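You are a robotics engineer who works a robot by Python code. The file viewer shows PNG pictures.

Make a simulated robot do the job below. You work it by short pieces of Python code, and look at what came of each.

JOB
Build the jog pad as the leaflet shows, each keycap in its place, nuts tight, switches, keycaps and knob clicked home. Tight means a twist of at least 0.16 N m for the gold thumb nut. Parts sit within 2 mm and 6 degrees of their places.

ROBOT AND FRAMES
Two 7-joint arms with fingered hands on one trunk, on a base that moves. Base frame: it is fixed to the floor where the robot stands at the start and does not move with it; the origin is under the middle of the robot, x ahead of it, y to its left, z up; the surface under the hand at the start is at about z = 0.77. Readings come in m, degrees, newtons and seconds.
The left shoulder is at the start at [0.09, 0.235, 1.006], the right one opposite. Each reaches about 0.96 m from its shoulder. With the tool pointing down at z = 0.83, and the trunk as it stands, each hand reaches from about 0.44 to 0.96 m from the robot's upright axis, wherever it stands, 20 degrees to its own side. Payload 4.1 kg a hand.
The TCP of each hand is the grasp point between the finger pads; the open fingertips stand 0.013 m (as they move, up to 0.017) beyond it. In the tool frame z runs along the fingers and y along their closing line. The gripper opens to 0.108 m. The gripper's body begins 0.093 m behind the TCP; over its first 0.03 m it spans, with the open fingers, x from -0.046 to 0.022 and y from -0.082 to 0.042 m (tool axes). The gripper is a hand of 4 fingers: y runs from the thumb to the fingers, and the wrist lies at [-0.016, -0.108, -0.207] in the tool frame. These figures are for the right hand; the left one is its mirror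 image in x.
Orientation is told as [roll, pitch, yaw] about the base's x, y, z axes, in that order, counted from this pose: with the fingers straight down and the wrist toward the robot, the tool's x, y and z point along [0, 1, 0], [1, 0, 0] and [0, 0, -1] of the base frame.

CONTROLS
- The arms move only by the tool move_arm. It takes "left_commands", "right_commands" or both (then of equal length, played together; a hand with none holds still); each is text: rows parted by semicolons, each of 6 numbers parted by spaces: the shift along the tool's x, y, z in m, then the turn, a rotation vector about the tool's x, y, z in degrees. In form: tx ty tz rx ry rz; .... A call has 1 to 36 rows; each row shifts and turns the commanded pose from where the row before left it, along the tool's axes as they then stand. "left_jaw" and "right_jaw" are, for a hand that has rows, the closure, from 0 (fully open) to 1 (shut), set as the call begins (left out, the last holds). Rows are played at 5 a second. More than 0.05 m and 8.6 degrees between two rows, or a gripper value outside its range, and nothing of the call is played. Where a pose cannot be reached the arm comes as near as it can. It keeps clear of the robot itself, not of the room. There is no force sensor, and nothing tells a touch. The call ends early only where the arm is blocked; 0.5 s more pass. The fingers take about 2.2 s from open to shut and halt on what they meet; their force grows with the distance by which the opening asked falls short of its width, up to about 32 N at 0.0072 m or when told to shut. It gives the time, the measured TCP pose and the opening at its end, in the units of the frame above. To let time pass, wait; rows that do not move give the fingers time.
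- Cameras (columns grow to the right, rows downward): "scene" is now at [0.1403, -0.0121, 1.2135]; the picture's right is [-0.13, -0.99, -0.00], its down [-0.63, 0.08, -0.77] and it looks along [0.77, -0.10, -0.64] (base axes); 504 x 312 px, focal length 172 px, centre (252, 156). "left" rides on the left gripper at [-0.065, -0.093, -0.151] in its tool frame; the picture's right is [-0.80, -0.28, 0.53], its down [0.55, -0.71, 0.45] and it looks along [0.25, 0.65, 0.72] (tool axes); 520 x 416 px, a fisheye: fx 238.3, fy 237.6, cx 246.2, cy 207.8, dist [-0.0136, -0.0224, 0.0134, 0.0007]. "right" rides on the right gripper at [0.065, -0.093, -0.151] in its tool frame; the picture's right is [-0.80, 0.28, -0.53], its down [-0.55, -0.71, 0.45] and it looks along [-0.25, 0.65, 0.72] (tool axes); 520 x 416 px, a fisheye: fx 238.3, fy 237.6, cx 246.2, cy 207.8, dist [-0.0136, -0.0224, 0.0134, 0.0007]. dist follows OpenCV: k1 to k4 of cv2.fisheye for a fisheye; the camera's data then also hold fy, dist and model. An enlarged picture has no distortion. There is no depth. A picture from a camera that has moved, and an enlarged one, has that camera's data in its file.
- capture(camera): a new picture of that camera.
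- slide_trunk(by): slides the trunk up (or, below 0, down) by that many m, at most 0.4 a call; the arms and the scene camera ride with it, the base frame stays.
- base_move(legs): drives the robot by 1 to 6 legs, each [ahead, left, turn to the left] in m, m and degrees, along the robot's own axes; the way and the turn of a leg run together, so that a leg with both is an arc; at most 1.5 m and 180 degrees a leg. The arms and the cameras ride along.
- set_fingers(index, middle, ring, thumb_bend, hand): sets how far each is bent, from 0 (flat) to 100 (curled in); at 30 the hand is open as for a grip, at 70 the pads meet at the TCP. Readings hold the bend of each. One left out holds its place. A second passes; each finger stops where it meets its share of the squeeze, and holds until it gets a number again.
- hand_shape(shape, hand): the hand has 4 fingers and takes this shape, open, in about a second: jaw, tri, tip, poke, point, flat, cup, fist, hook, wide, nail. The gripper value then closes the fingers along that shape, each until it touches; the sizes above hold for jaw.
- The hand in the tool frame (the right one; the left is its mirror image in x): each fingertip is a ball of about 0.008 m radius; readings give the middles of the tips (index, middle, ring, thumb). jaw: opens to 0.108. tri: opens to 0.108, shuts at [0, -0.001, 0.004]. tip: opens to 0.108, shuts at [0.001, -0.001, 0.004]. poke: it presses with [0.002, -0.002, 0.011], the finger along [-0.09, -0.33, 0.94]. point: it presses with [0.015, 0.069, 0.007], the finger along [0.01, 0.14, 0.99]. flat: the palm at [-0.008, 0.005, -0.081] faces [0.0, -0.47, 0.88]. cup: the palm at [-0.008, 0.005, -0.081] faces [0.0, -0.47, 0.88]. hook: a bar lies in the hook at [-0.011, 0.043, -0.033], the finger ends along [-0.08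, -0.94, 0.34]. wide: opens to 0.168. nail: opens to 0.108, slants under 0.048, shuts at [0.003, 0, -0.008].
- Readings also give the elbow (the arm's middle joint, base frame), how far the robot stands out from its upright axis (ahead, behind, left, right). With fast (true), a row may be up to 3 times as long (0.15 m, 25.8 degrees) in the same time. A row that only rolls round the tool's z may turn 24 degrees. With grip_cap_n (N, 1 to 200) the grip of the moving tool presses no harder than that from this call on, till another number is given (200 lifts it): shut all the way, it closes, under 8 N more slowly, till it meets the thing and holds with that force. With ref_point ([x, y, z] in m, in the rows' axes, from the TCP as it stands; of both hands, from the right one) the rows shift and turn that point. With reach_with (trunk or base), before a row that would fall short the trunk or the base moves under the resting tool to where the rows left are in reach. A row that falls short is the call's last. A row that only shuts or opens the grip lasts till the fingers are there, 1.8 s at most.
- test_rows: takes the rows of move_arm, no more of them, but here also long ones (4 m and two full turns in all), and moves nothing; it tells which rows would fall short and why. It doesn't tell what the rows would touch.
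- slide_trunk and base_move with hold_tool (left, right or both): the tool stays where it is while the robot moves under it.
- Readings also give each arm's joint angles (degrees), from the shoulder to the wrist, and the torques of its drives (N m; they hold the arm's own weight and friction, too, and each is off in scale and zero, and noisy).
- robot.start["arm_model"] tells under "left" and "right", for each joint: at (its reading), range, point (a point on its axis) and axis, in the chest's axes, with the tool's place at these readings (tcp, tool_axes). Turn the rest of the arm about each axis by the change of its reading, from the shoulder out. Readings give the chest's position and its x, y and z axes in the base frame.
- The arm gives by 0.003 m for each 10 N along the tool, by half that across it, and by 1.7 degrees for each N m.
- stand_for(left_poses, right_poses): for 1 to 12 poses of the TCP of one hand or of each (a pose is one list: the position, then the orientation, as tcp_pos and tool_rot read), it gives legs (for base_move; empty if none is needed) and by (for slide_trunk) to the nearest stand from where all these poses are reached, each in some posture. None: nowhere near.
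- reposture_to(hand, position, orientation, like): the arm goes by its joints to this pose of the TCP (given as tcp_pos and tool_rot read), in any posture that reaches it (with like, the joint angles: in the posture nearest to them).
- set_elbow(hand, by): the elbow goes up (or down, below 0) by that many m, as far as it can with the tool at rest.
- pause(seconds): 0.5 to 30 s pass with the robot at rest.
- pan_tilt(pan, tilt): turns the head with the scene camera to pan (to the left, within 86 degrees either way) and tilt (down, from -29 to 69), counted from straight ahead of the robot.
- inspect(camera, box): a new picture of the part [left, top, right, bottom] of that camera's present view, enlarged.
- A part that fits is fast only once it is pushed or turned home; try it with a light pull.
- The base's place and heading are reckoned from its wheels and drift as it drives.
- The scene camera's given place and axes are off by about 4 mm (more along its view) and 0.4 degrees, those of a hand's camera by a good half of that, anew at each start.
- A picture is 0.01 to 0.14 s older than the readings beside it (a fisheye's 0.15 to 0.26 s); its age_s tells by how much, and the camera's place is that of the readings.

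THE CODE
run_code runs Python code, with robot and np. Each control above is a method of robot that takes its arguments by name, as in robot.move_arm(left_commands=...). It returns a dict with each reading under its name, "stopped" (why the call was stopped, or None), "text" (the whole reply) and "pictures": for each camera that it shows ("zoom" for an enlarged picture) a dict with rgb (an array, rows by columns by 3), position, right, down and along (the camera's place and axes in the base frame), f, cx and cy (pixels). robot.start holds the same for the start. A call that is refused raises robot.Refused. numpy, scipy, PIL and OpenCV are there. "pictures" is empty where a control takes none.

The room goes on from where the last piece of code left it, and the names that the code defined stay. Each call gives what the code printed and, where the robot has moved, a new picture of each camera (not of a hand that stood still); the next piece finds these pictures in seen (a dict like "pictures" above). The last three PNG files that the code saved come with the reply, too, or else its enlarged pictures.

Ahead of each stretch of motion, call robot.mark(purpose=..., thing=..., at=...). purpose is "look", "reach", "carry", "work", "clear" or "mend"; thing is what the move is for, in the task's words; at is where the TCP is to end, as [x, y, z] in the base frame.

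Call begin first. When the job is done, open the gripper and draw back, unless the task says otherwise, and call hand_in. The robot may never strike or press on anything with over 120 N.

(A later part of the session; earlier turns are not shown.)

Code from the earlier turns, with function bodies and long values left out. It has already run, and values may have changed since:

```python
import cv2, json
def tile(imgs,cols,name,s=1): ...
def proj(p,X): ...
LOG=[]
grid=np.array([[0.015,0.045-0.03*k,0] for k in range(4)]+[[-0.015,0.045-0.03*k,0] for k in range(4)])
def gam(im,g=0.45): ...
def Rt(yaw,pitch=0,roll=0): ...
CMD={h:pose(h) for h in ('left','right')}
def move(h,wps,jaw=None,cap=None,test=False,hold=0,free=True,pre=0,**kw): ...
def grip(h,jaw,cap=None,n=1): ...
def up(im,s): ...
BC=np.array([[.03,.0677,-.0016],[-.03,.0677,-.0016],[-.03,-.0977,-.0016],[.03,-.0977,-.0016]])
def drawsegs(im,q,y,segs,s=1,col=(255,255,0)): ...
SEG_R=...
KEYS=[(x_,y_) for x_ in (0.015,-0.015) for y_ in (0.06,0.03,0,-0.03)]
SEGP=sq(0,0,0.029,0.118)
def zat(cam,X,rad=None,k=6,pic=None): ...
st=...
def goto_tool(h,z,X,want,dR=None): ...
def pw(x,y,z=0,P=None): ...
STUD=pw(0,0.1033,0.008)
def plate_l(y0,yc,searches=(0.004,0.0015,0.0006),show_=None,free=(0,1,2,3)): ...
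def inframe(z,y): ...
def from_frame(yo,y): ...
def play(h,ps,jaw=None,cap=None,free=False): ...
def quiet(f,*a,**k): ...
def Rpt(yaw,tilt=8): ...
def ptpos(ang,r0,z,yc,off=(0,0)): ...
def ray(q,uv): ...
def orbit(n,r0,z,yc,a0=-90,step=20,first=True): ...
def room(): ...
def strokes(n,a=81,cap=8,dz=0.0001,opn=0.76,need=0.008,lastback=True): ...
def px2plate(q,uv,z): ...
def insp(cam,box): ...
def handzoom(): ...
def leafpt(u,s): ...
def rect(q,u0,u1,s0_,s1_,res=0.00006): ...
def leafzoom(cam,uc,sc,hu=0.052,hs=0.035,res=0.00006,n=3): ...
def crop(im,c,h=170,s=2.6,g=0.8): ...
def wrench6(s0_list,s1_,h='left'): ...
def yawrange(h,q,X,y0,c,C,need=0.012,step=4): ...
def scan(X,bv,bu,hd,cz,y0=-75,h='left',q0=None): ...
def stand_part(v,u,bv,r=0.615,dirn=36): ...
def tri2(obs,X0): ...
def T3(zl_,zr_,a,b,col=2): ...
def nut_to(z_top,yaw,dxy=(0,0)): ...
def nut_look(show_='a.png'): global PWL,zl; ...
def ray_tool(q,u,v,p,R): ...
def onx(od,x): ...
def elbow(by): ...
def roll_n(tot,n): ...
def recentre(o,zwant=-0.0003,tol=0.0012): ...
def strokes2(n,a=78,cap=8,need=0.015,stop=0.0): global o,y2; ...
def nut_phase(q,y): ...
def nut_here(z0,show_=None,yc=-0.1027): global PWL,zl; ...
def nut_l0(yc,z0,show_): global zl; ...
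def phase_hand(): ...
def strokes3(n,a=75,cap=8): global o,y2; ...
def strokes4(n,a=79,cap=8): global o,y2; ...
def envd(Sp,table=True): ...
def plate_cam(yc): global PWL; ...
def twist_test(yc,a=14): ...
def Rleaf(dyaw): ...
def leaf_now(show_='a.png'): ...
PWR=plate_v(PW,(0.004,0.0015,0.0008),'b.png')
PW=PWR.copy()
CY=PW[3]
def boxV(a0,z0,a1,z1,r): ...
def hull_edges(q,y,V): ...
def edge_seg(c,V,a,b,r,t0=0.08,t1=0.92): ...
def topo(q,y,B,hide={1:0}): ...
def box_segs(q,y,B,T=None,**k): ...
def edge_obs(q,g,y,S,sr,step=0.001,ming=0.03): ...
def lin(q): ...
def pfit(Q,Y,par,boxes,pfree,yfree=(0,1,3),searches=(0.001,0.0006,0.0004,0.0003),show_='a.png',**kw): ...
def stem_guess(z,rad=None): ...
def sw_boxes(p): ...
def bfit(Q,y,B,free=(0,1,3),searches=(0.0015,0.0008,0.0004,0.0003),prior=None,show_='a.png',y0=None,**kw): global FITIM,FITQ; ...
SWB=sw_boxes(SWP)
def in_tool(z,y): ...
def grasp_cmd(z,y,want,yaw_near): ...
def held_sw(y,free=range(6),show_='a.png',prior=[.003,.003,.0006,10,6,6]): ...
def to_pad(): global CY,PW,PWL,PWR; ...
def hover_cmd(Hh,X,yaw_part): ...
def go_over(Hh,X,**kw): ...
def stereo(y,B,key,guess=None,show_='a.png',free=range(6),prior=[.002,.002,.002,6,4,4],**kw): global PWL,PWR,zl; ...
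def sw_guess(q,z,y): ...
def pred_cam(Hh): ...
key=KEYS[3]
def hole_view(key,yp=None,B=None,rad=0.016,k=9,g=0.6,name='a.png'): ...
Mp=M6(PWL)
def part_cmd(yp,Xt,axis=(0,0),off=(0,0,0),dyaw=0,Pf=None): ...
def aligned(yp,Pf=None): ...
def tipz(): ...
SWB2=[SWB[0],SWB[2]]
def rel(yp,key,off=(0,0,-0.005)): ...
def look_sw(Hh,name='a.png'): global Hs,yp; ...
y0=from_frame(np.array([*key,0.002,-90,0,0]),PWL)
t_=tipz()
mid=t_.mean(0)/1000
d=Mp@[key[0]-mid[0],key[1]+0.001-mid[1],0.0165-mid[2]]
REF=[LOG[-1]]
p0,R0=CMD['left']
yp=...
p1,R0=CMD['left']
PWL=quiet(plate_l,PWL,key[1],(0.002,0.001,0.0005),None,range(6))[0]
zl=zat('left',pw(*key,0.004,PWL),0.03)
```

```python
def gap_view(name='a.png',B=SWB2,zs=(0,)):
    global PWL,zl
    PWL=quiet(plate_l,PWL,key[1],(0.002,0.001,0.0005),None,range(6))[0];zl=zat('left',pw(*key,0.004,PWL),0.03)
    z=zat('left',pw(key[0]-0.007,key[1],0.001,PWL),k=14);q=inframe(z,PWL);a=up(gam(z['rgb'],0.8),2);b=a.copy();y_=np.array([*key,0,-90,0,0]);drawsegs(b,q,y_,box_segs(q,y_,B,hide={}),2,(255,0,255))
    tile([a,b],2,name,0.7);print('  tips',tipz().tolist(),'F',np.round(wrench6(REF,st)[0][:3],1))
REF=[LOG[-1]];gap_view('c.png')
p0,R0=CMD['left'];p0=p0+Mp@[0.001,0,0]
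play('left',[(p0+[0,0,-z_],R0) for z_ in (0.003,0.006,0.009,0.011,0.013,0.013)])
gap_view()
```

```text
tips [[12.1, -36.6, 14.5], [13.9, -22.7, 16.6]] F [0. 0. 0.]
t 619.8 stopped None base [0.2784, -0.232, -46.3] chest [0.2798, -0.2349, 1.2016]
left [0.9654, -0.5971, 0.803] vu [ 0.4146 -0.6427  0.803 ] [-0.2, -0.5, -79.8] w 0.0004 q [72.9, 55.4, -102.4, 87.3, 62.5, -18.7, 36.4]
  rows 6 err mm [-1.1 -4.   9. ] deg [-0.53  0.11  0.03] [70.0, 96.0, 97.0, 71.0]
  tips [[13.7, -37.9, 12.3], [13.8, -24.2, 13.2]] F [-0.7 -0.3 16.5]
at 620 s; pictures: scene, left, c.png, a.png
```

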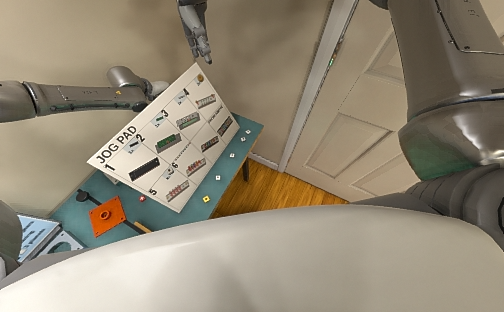

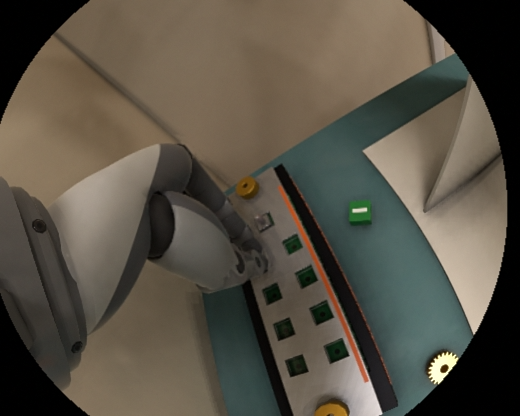

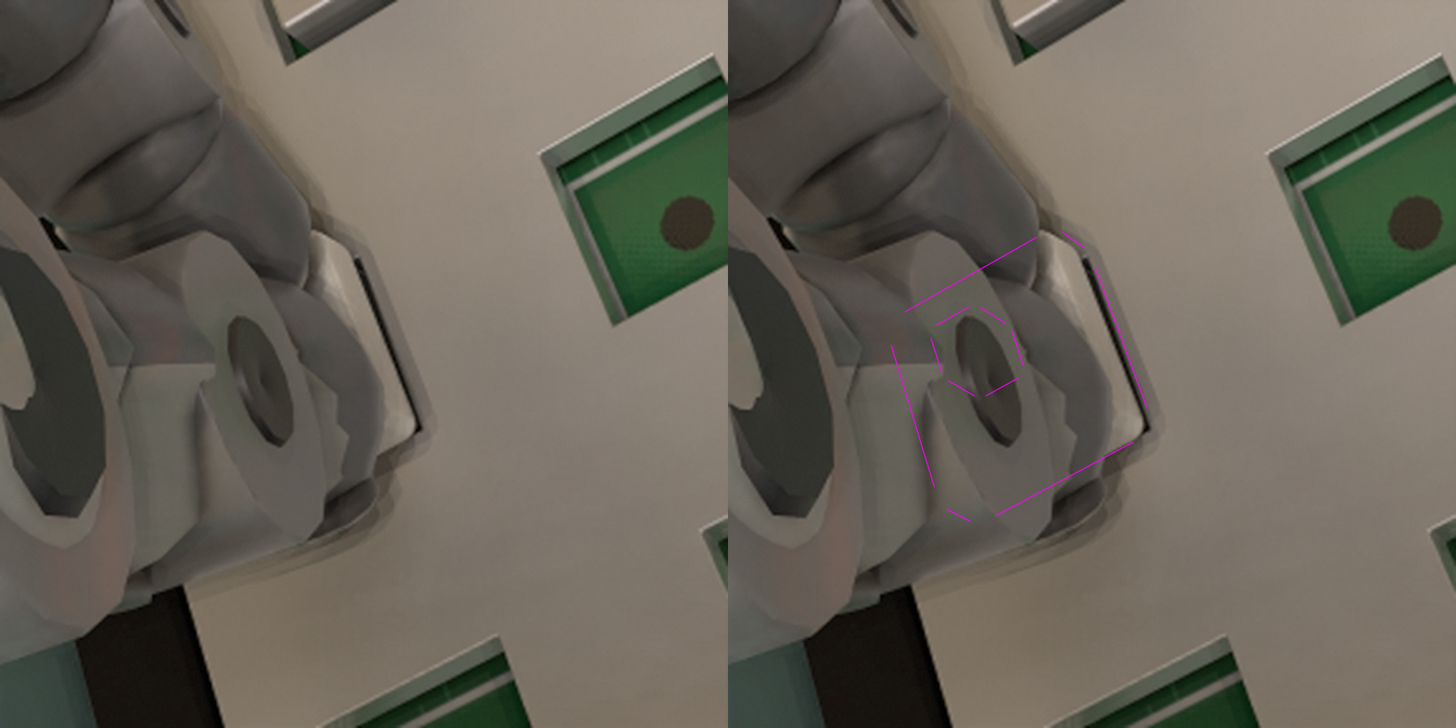

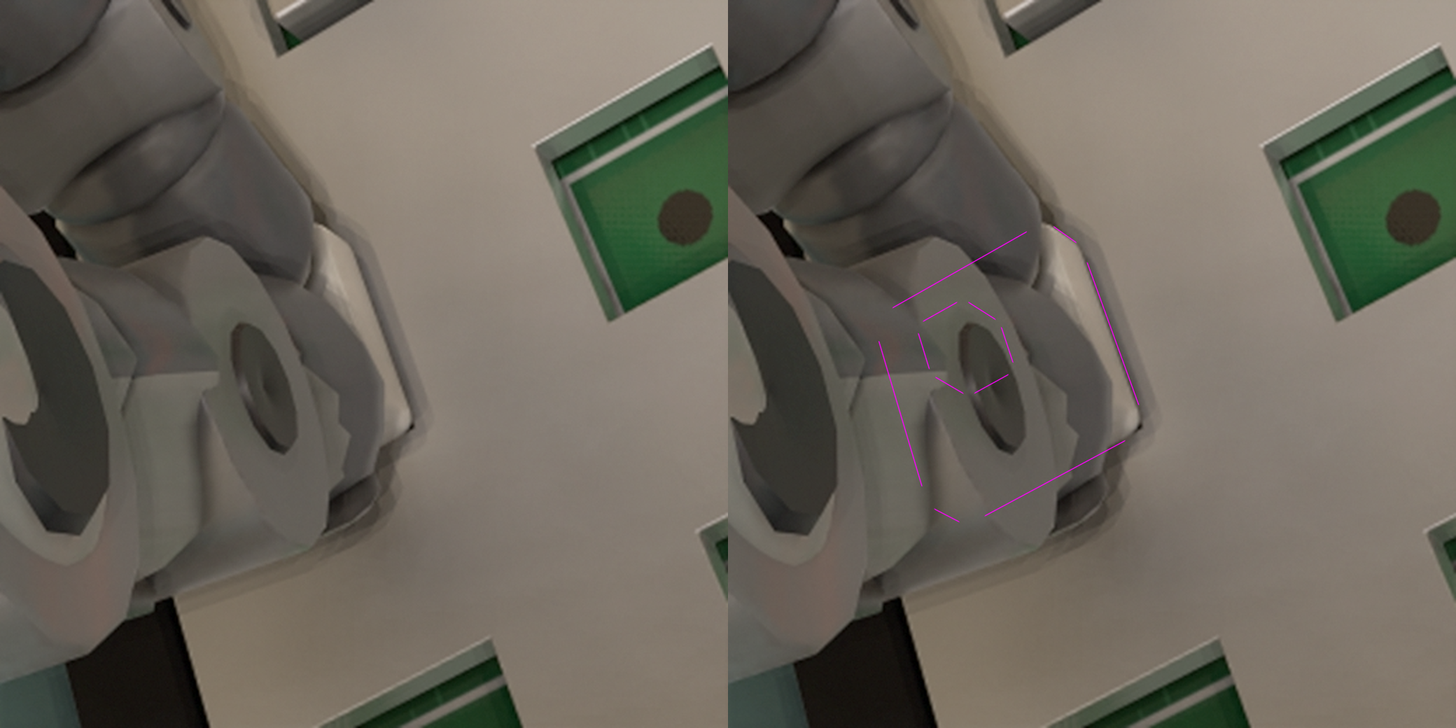

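```python
play('left',[(p0+[0,0,-z_],R0) for z_ in (0.015,0.017,0.019,0.019)])
gap_view()
```

```text
t 620.7 stopped None base [0.2784, -0.232, -46.3] chest [0.2777, -0.2337, 1.2027]
left [0.9656, -0.5975, 0.8027] vu [ 0.4147 -0.6431  0.8027] [0.0, -0.7, -79.8] w 0.0004 q [72.7, 55.1, -102.4, 86.8, 62.8, -18.4, 36.1]
  rows 4 err mm [-0.9 -4.4 14.7] deg [-0.69 -0.12  0.03] [70.0, 96.0, 97.0, 71.0]
  tips [[16.9, -36.6, 12.7], [17.6, -24.5, 13.1]] F [ 1.2  4.2 30. ]
at 621 s; pictures: scene, a.png
```

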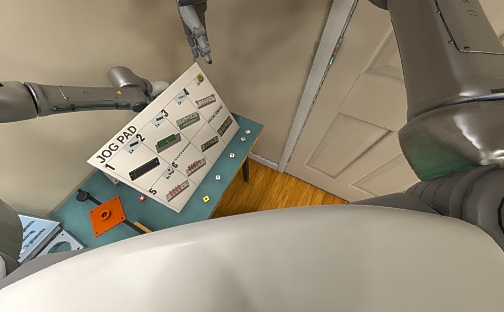

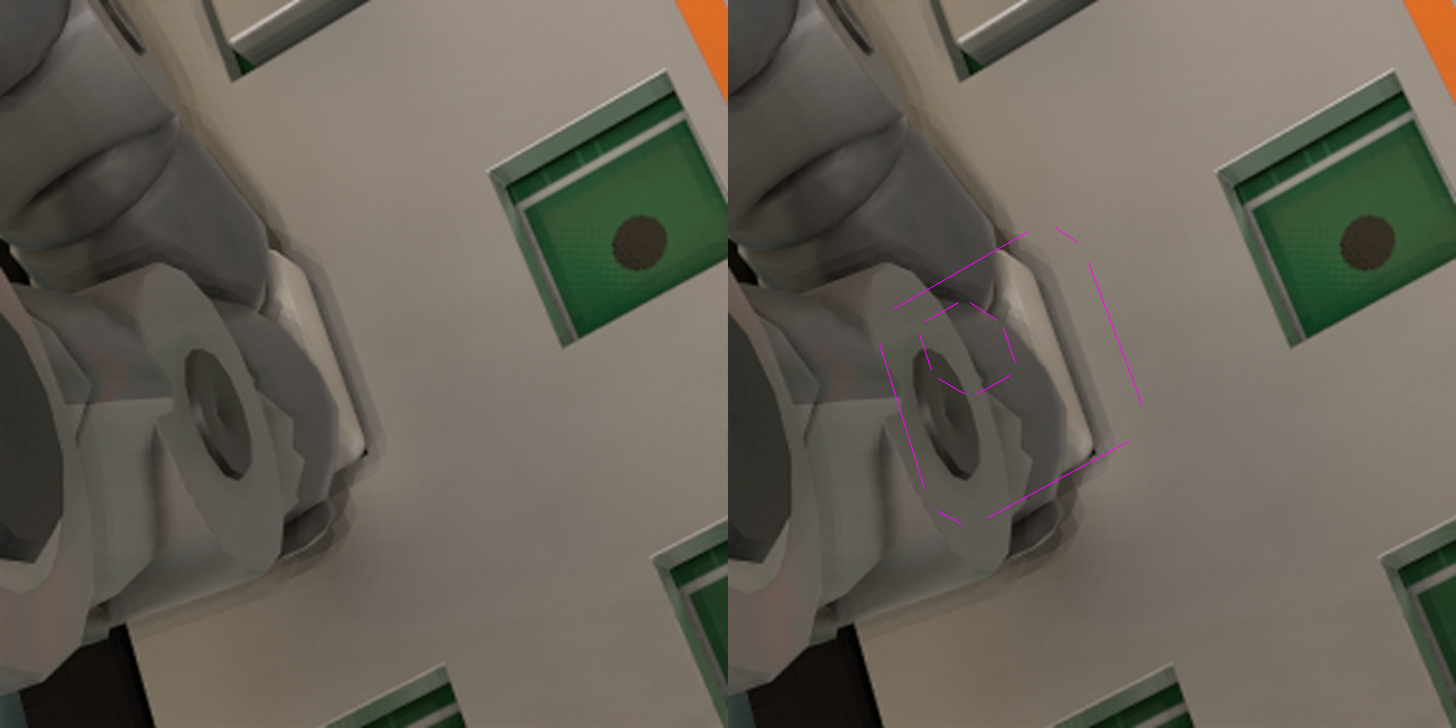

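```python
play('left',[(p0+[0,0,-z_],R0) for z_ in (0.015,0.011,0.007,0.003,0.001,0,0)])
P=PW.copy();P[4:]=0;PWL=quiet(plate_l,P,key[1],(0.006,0.002,0.001))[0]
gap_view();print(np.round(PWL,4))
```

```text
t 622.2 stopped None base [0.2784, -0.232, -46.3] chest [0.2827, -0.2359, 1.2019]
left [0.9661, -0.5936, 0.8073] vu [ 0.4156 -0.6393  0.8073] [-0.1, -0.1, -79.9] w 0.0004 q [73.3, 56.2, -102.2, 88.6, 62.7, -19.5, 36.4]
  rows 7 err mm [-0.4 -0.5  0.3] deg [-0.12  0.08 -0.07] [68.0, 96.0, 97.0, 70.0]
  tips [[13.3, -36.2, 14.5], [13.6, -22.3, 17.2]] F [-0.  -1.1 -0.2]
[ 0.9467 -0.568   0.7872  7.9282 -0.5969 -0.1719]
at 622 s; pictures: scene, left, a.png
```

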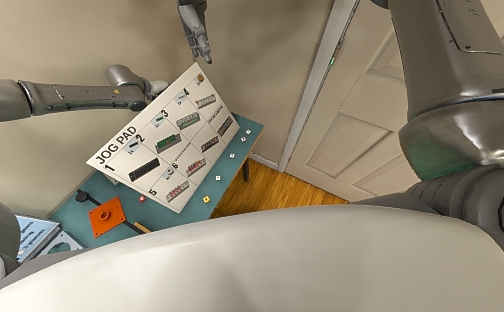

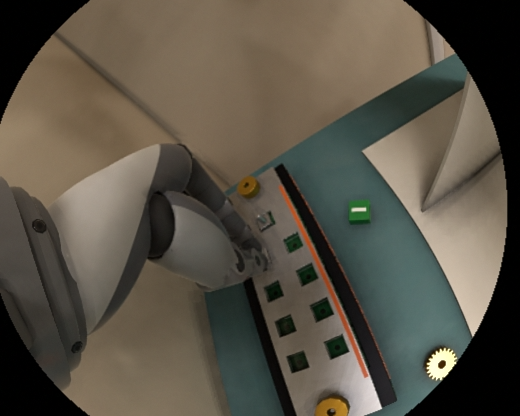

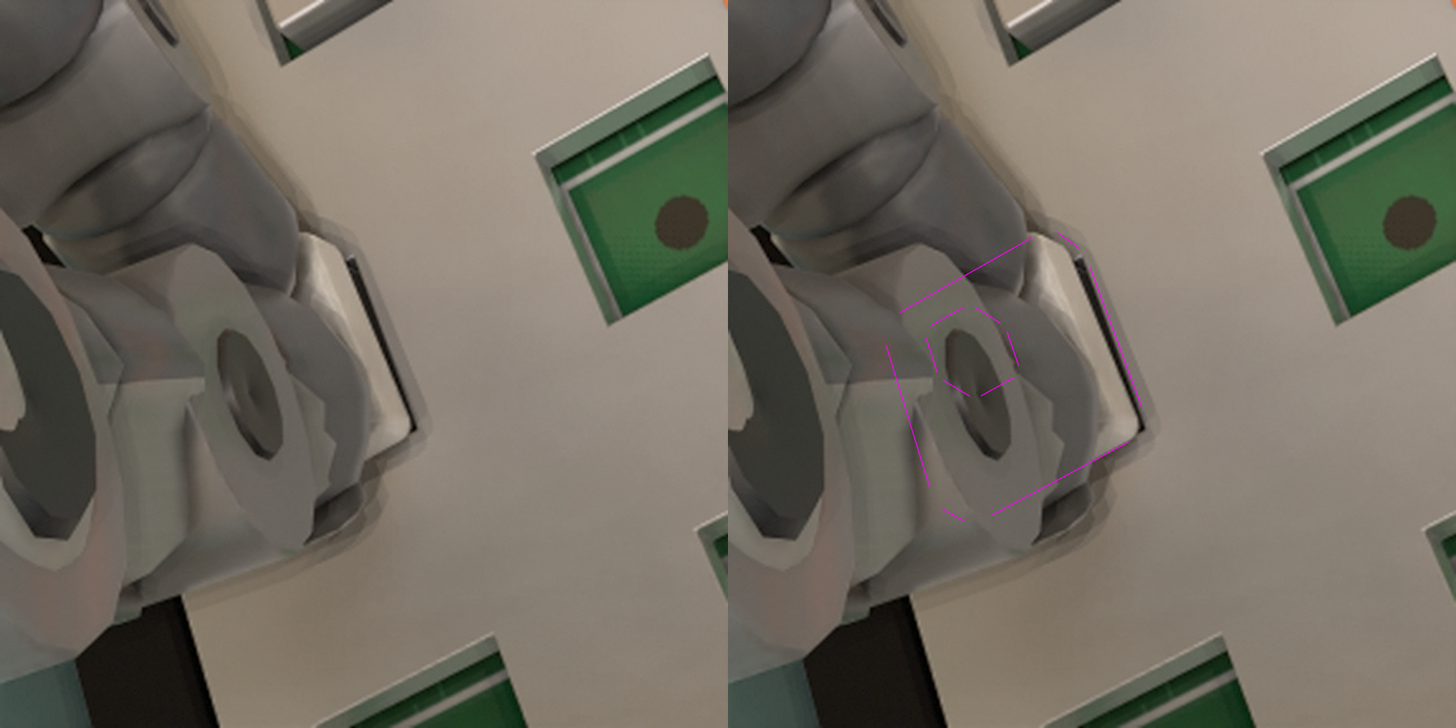

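```python
robot.mark(purpose='mend',thing='switch',at=[float(x) for x in np.round(p0+[0,0,0.008],4)])
play('left',[(p0+[0,0,z_],R0) for z_ in (0.001,0.002,0.002)])
gap_view('b.png')
```

```text
t 623.3 stopped None base [0.2784, -0.232, -46.3] chest [0.2828, -0.2357, 1.2019]
left [0.9668, -0.5944, 0.8088] vu [ 0.4162 -0.6402  0.8088] [-0.1, 0.0, -79.9] w 0.0004 q [73.6, 56.3, -102.3, 88.8, 63.1, -19.7, 36.1]
  rows 3 err mm [ 0.3 -1.3 -0.2] deg [-0.02  0.1  -0.07] [70.0, 96.0, 97.0, 71.0]
  tips [[14.8, -33.0, 17.3], [14.3, -23.4, 19.7]] F [0.8 1.6 0.3]
at 623 s; pictures: scene, b.png
```

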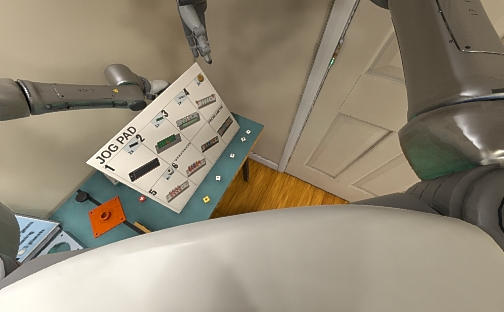

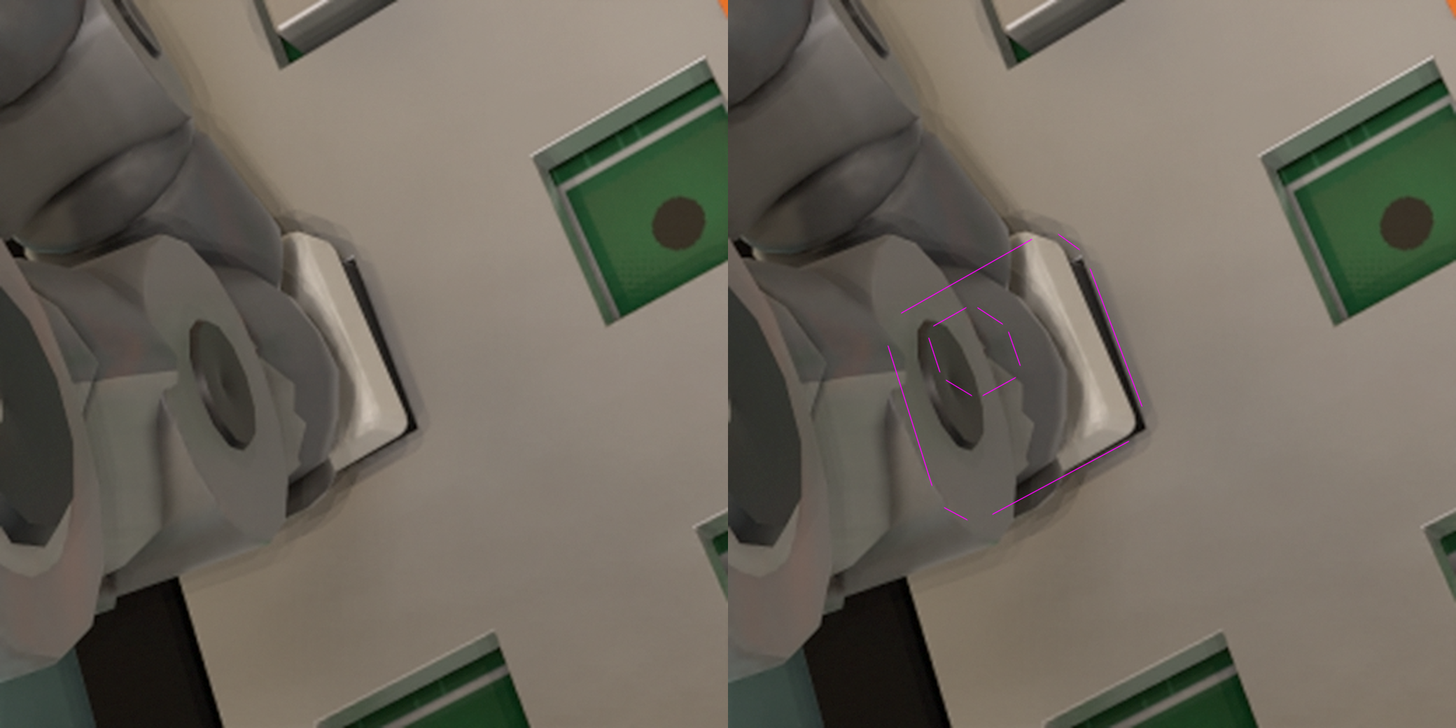

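```python
move('left',[(p0+[0,0,0.007],R0)],v=0.003,jaw=0.8,cap=5,free=False,hold=1)
y0=from_frame(np.array([*key,0.002,-90,0,0]),PWL)
yp,_=stereo(y0,SWB2,key,sw_guess,show_=None,prior=[.002,.002,.004,3,4,4],hide={});rel(yp,key)
hole_view(key,yp,SWB2);print(tipz().tolist(),room())
```

```text
t 625.0 stopped None base [0.2784, -0.232, -46.3] chest [0.2828, -0.2358, 1.2019]
left [0.9652, -0.594, 0.813] vu [ 0.4147 -0.6396  0.813 ] [-0.1, 0.0, -79.9] w 0.0199 q [74.0, 56.6, -102.3, 89.2, 63.6, -19.9, 36.0]
  rows 5 err mm [-1.3 -0.9 -1. ] deg [-0.02  0.1  -0.07] [62.0, 93.0, 95.0, 64.0]
136] n 278 inl 270 med 0.028 |    ] n 345 inl 330 med 0.075
bfit [  0.015   -0.0301   0.0013 -90.5325  -0.1048   0.3256] (123, 114, 0.03)
  rel key mm [-0.   -0.08  1.32] yaw -0.5 axis [-0.3  0.1] | in tool [-0.6  0.5 24.9] | mono [-0.01 -0.11  1.27]
  foot rel key [ 0.02 -0.09 -3.68]
[[16.7, -48.2, 22.8], [16.3, -10.2, 23.8]] (0.033, 'back')
at 625 s; pictures: scene, left, a.png
```

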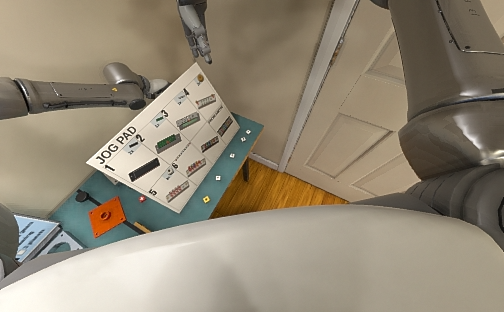

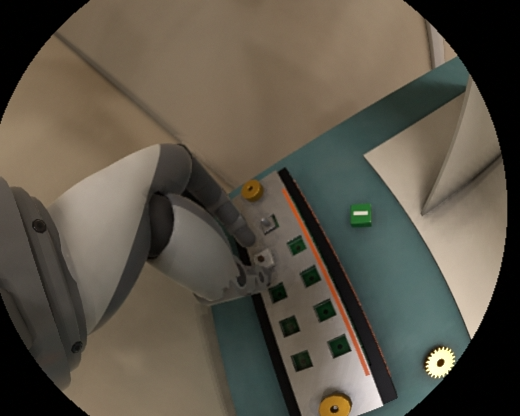

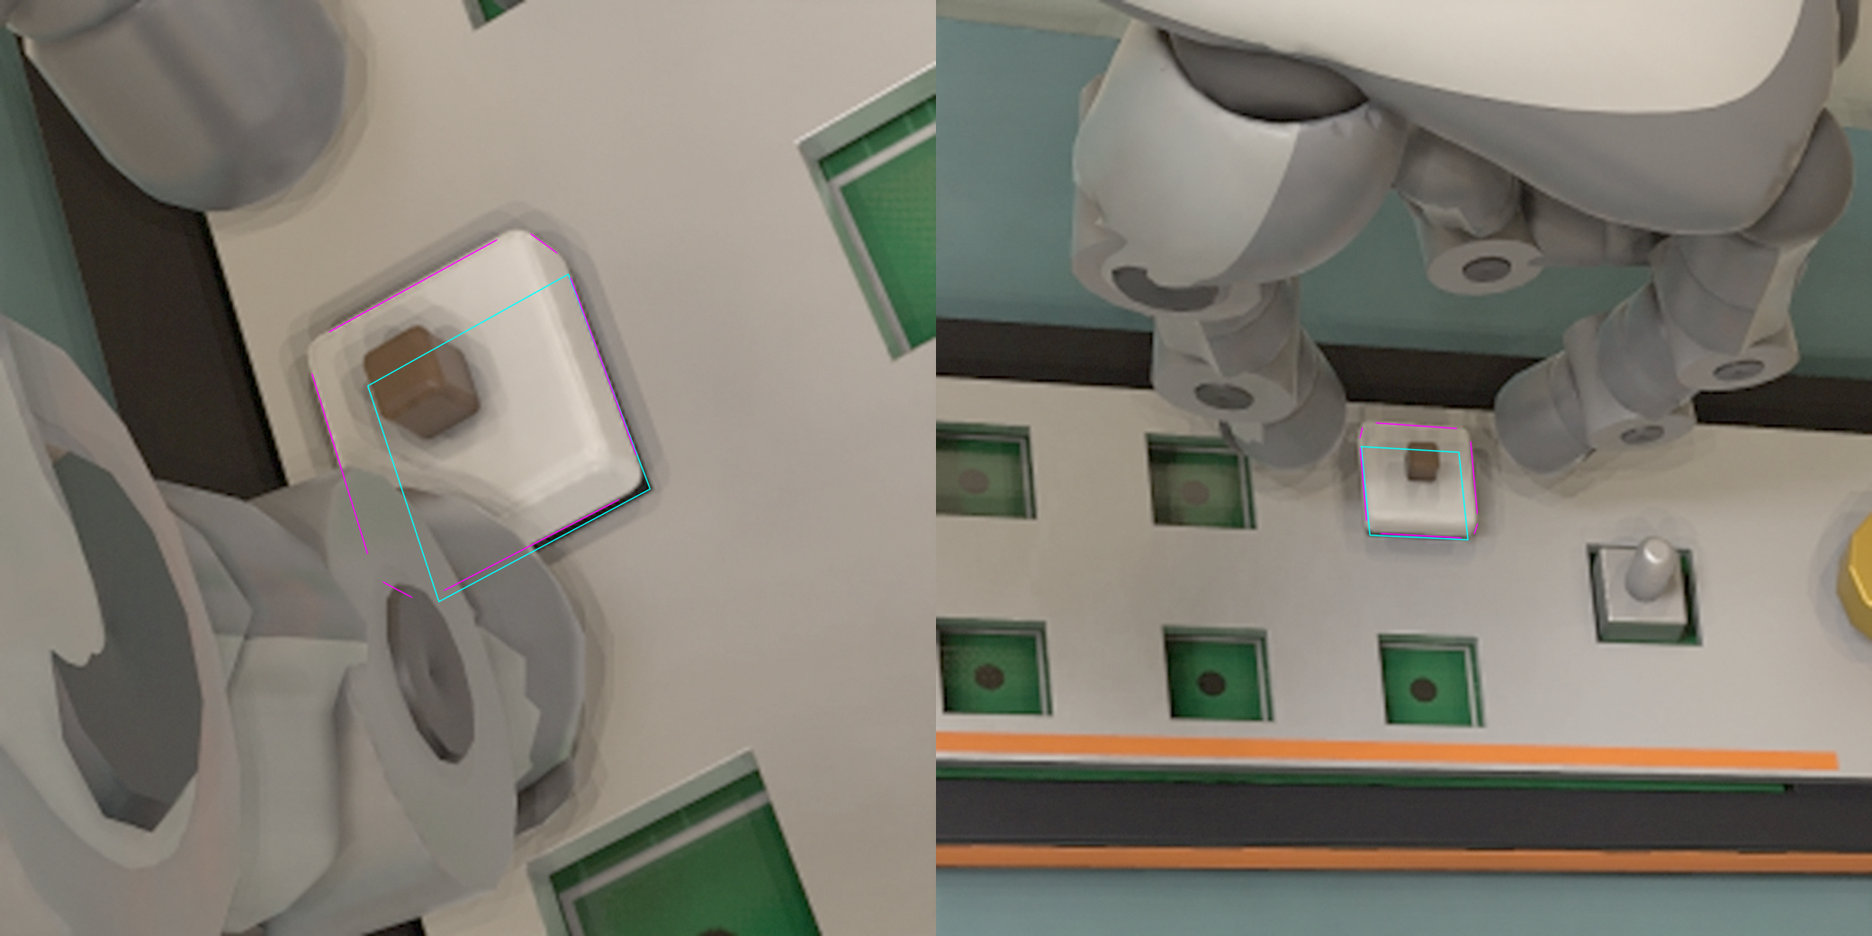

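```python
def dot_px(z,uv,r=14):
    g=z['rgb'].astype(np.float32);u,v=int(uv[0]),int(uv[1]);c=g[v-r:v+r+1,u-r:u+r+1];m=((c[...,1]<1.15*c[...,0])&(c.sum(2)<0.45*np.percentile(g.sum(2),80))).astype(np.uint8)
    n,lab,stt,cen=cv2.connectedComponentsWithStats(m);i=1+np.argmax(stt[1:,4]);return cen[i]+[u-r,v-r],stt[i,4]
ims=[]
for k in (4,5,6,7):
    RS=[]
    for cam,P in (('left',PWL),('right',PWR)):
        z=zat(cam,pw(*KEYS[k],-0.002,P),k=6 if cam=='left' else 9);q=inframe(z,P);uv=proj(q,np.array([[*KEYS[k],-0.004]]))[0]
        c,a=dot_px(z,uv,40 if cam=='left' else 14);RS.append(ray(q,*c));im=up(z['rgb'],1);cv2.circle(im,tuple(np.round(c).astype(int)),2,(255,0,255),-1);ims.append(im)
    A_=sum(np.eye(3)-np.outer(d,d) for o,d in RS);b_=sum((np.eye(3)-np.outer(d,d))@o for o,d in RS);X=np.linalg.solve(A_,b_)
    print(k,np.round((X-[*KEYS[k],0])*1000,2),[np.round(d/d[2],2)[:2] for o,d in RS])
tile(ims,4,'a.png',0.8)
import os,glob;print(sorted(glob.glob('*.png')))
```

```text
4 [ 0.5   0.61 -4.39] [array([-0.19, -0.  ]), array([-0.44, -0.01])]
5 [ 0.38  0.72 -4.01] [array([-0.19,  0.16]), array([-0.44,  0.05])]
6 [ 0.34  0.82 -3.99] [array([-0.19,  0.33]), array([-0.44,  0.1 ])]
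7 [ 0.24  1.05 -3.59] [array([-0.19,  0.5 ]), array([-0.44,  0.16])]
['a.png', 'b.png', 'c.png']
at 625 s; pictures: a.png
```

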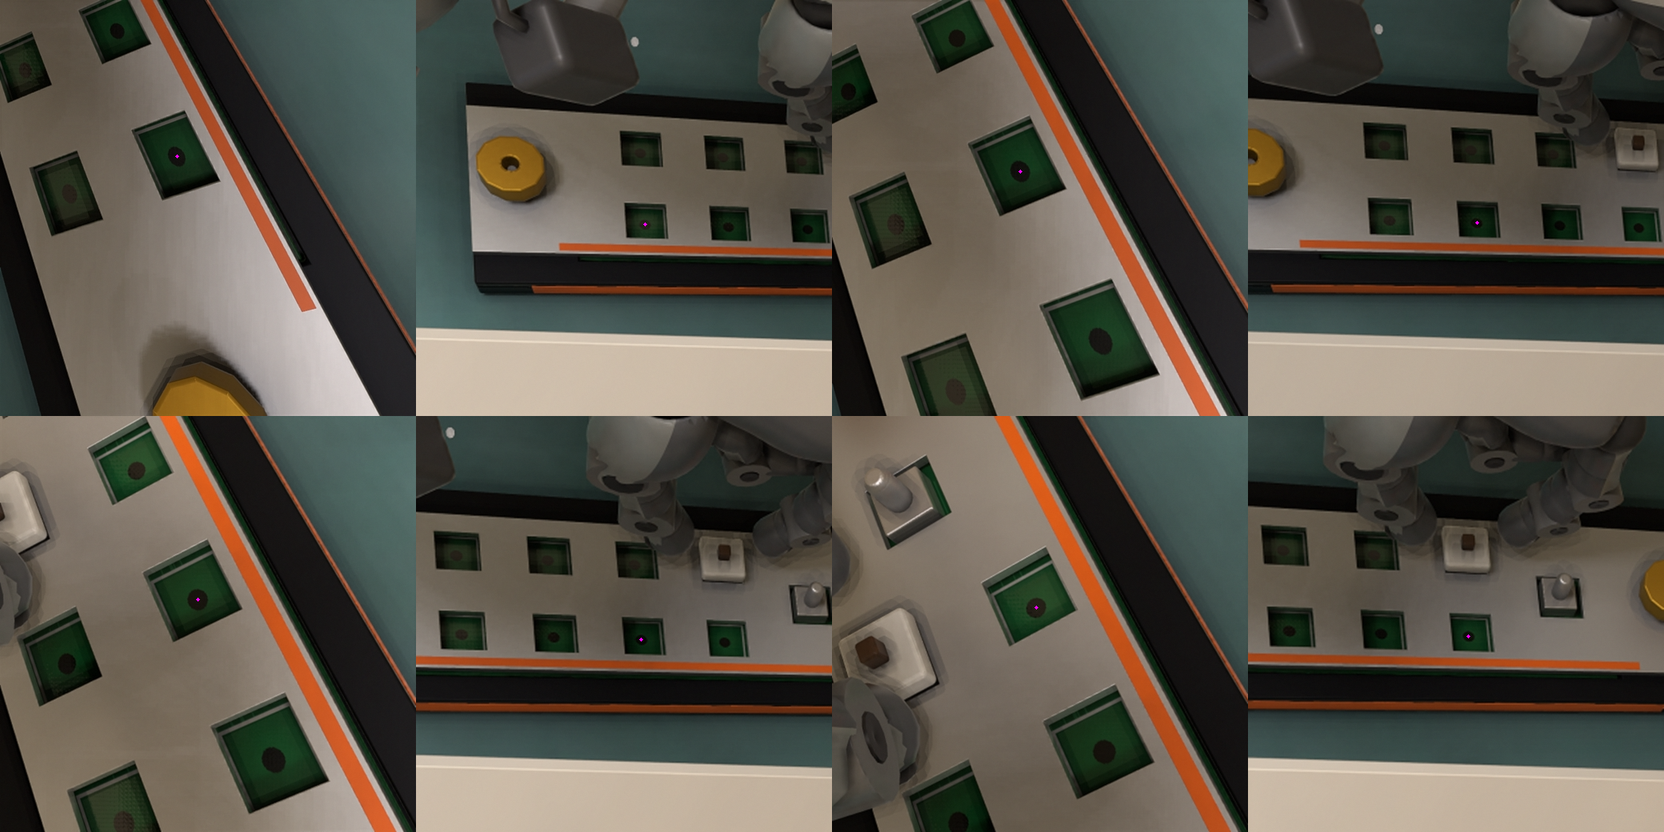

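```python
print(BC,SEG_R,SEGP[:4],STUD,sep='\n'); print(grid)
OBS=[]
for k in (0,1,2,4,5,6,7):
    for cam,P in (('left',PWL),('right',PWR)):
        if k==2 and cam=='right': continue
        zs=[zat(cam,pw(*KEYS[k],-0.002,P),k=6 if cam=='left' else 6) for _ in range(3)];z=zs[0];g=np.mean([lin(z_) if lin(z_).ndim==3 else z_['rgb'] for z_ in zs],0);q=inframe(z,P)
        X=np.array([KEYS[k][0]+0.00035,KEYS[k][1]+0.0008,-0.004]);n=61;xs=np.linspace(-0.003,0.003,n);G_=np.array([[a,b,0] for a in xs for b in xs])+X;uv=proj(q,G_).astype(np.float32).reshape(n,n,2)
        rg=cv2.remap(g.astype(np.float32),uv[...,0],uv[...,1],cv2.INTER_LINEAR);s=rg[...,1]/(rg[...,0]+1e-3);rr=np.hypot(*np.meshgrid(xs,xs));lo,hi=np.median(s[rr<0.001]),np.median(s[(rr>0.0026)&(rr<0.003)]);w=np.clip((hi-s)/(hi-lo),0,1);w[rr>0.003]=0;w=np.clip((w-0.25)*2,0,1)
        c=(G_*w.reshape(-1,1)).sum(0)/w.sum();d=c-q['position'];OBS.append((k,cam,c,d/d[2]));print(k,cam,np.round((c[:2]-KEYS[k])*1000,2),np.round(d[:2]/d[2],2),round(lo,2),round(hi,2))
```

```text
[[ 0.03    0.0677 -0.0016]
 [-0.03    0.0677 -0.0016]
 [-0.03   -0.0977 -0.0016]
 [ 0.03   -0.0977 -0.0016]]
[((0.04, 0.116, 0), (0.04, 0.07, 0), 1), ((-0.038, 0.118, 0), (0.038, 0.118, 0), 1), ((-0.04, 0.1, -0.011), (-0.04, 0.116, -0.011), 1), ((-0.04, -0.02, -0.011), (-0.04, 0.09, -0.011), (-1, 0.3, 0.5))]
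[(array([0.022, 0.118, 0.   ]), array([-0.022,  0.118,  0.   ]), 0), (array([-0.029 ,  0.0897,  0.    ]), array([-0.029 , -0.0897,  0.    ]), 0), (array([-0.022, -0.118,  0.   ]), array([ 0.022, -0.118,  0.   ]), 0), (array([ 0.029 , -0.0897,  0.    ]), array([0.029 , 0.0897, 0.    ]), 0)]
[ 0.9408 -0.4503  0.7952]
[[ 0.015  0.045  0.   ]
 [ 0.015  0.015  0.   ]
 [ 0.015 -0.015  0.   ]
 [ 0.015 -0.045  0.   ]
 [-0.015  0.045  0.   ]
 [-0.015  0.015  0.   ]
 [-0.015 -0.015  0.   ]
 [-0.015 -0.045  0.   ]]
0 left [0.31 0.55] [-0.35 -0.  ] 0.85 1.21
0 right [0.35 0.84] [-0.5  -0.01] 0.89 1.39
1 left [0.36 0.82] [-0.35  0.16] 0.86 1.24
1 right [0.34 1.37] [-0.5   0.04] 0.87 1.31
2 left [0.3  0.88] [-0.35  0.33] 0.82 2.46
4 left [0.43 0.55] [-0.19 -0.  ] 0.91 2.37
4 right [0.42 0.76] [-0.44 -0.01] 0.93 1.72
5 left [0.43 0.76] [-0.19  0.16] 0.91 2.64
5 right [0.5  0.86] [-0.44  0.05] 0.94 2.7
6 left [0.42 0.76] [-0.19  0.33] 0.83 2.19
6 right [0.4  0.93] [-0.44  0.1 ] 1.13 3.68
7 left [0.33 0.78] [-0.19  0.5 ] 0.85 1.98
7 right [0.3  0.83] [-0.44  0.16] 1.0 3.16
at 625 s; pictures: 2660_zoom.png, 2662_zoom.png, 2664_zoom.png
```

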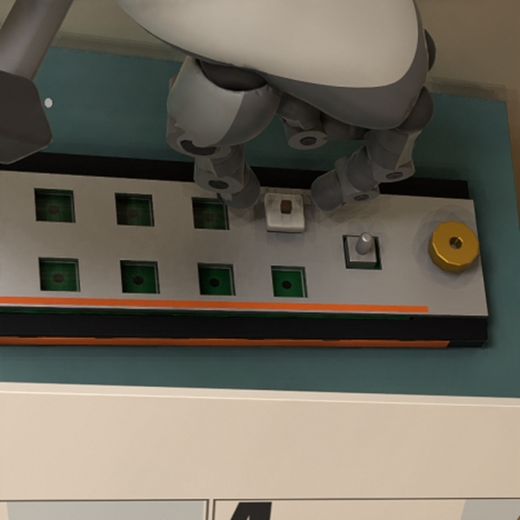

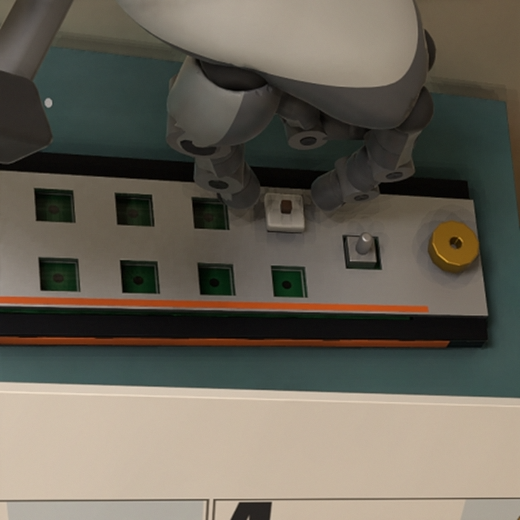

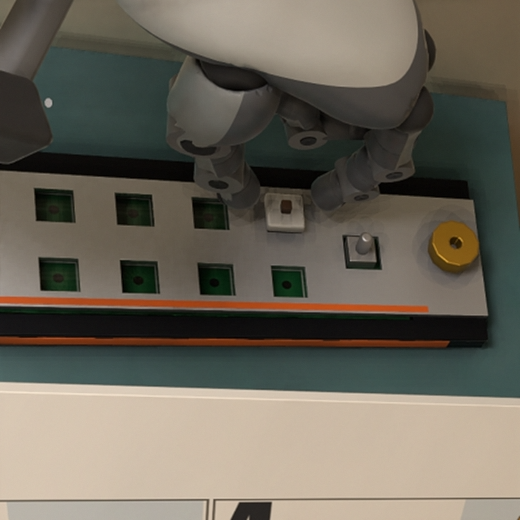

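```python
yw=from_frame(yp,PWL);tg=goto_tool('left',zl,yw[:3],[0.0003,-0.002,0.0118])
p0,R0=CMD['left'];print(tg[0]-p0)
robot.mark(purpose='work',thing='switch',at=[float(x) for x in np.round(tg[0],4)])
move('left',[(np.r_[tg[0][:2],p0[2]-0.004],R0),tg],v=0.004,free=False,jaw=0.78,cap=2,blend=0.002)
gap_view('b.png');REF=[LOG[-1]]
grip('left',1.0,2)
yp,_=stereo(from_frame(yp,PWL),SWB2,key,sw_guess,show_=None,prior=[.002,.002,.004,3,2,2],hide={});print(tipz().tolist(),np.round(wrench6(REF,st)[0][:3],1))
p0,R0=CMD['left']
play('left',[(p0+[0,0,z_],R0) for z_ in (0.001,0.002,0.0025,0.0025)])
yp,_=stereo(from_frame(yp,PWL),SWB2,key,sw_guess,show_=None,prior=[.002,.002,.004,3,2,2],hide={});print(tipz().tolist(),np.round(wrench6(REF,st)[0][:3],1))
hole_view(key,yp,SWB2)
```

```text
[-0.0005 -0.0026 -0.0131]
t 626.4 stopped None base [0.2784, -0.232, -46.3] chest [0.2828, -0.2358, 1.2019]
left [0.9657, -0.5967, 0.8005] vu [ 0.4149 -0.6423  0.8005] [-0.1, 0.0, -79.9] w 0.0232 q [72.8, 55.4, -101.9, 87.7, 62.7, -19.4, 36.1]
  rows 6 err mm [-0.3 -1.  -0.4] deg [-0.02  0.1  -0.07] [61.0, 93.0, 95.0, 62.0]
  tips [[15.1, -51.4, 11.2], [14.6, -12.7, 12.1]] F [-0.4  0.6 -1.7]
t 627.7 stopped None base [0.2784, -0.232, -46.3] chest [0.2825, -0.2354, 1.2019]
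left [0.9656, -0.5964, 0.8027] vu [ 0.4148 -0.642   0.8027] [-0.1, 0.0, -79.9] w 0.0089 q [72.8, 55.5, -101.9, 87.7, 62.8, -19.5, 36.1]
   [66.0, 95.0, 97.0, 67.0] [[-0.0011, 0.0132, 0.0038], [0.0091, -0.0037, -0.0543], [0.0269, -0.0074, -0.0632], [-0.0005, -0.013, 0.0033]]
088] n 271 inl 271 med 0.027 |    ] n 336 inl 320 med 0.081
bfit [  0.0148  -0.03     0.0016 -90.2973  -0.4948   0.9553] (83, 63, 0.053)
  rel key mm [-0.22 -0.03  1.56] yaw -0.3 axis [-1.   0.5] | in tool [-0.1 -1.7 13. ] | mono [-0.32  0.11  1.9 ]
[[14.5, -45.0, 10.7], [14.1, -18.8, 11.3]] [0.7 2.3 3. ]
t 628.7 stopped None base [0.2784, -0.232, -46.3] chest [0.2826, -0.2355, 1.2019]
left [0.9656, -0.5955, 0.803] vu [ 0.4149 -0.6411  0.803 ] [-0.1, 0.0, -79.9] w 0.0104 q [73.0, 55.6, -102.0, 87.8, 63.0, -19.5, 35.9]
  rows 4 err mm [-0.4  0.2 -0.4] deg [-0.02  0.1  -0.07] [67.0, 95.0, 97.0, 67.0]
1539] n 270 inl 270 med 0.03 |    ] n 337 inl 318 med 0.081
bfit [  0.0149  -0.0304   0.0019 -89.6817   7.1489   1.2212] (79, 64, 0.043)
  rel key mm [-0.1  -0.43  1.89] yaw 0.3 axis [-1.2 -7.1] | in tool [-0.1 -1.2 14.3] | mono [-0.18 -2.65  1.54]
[[14.6, -43.1, 12.5], [14.2, -19.8, 13.4]] [0.7 1.4 1.9]
at 629 s; pictures: scene, left, b.png, a.png
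```

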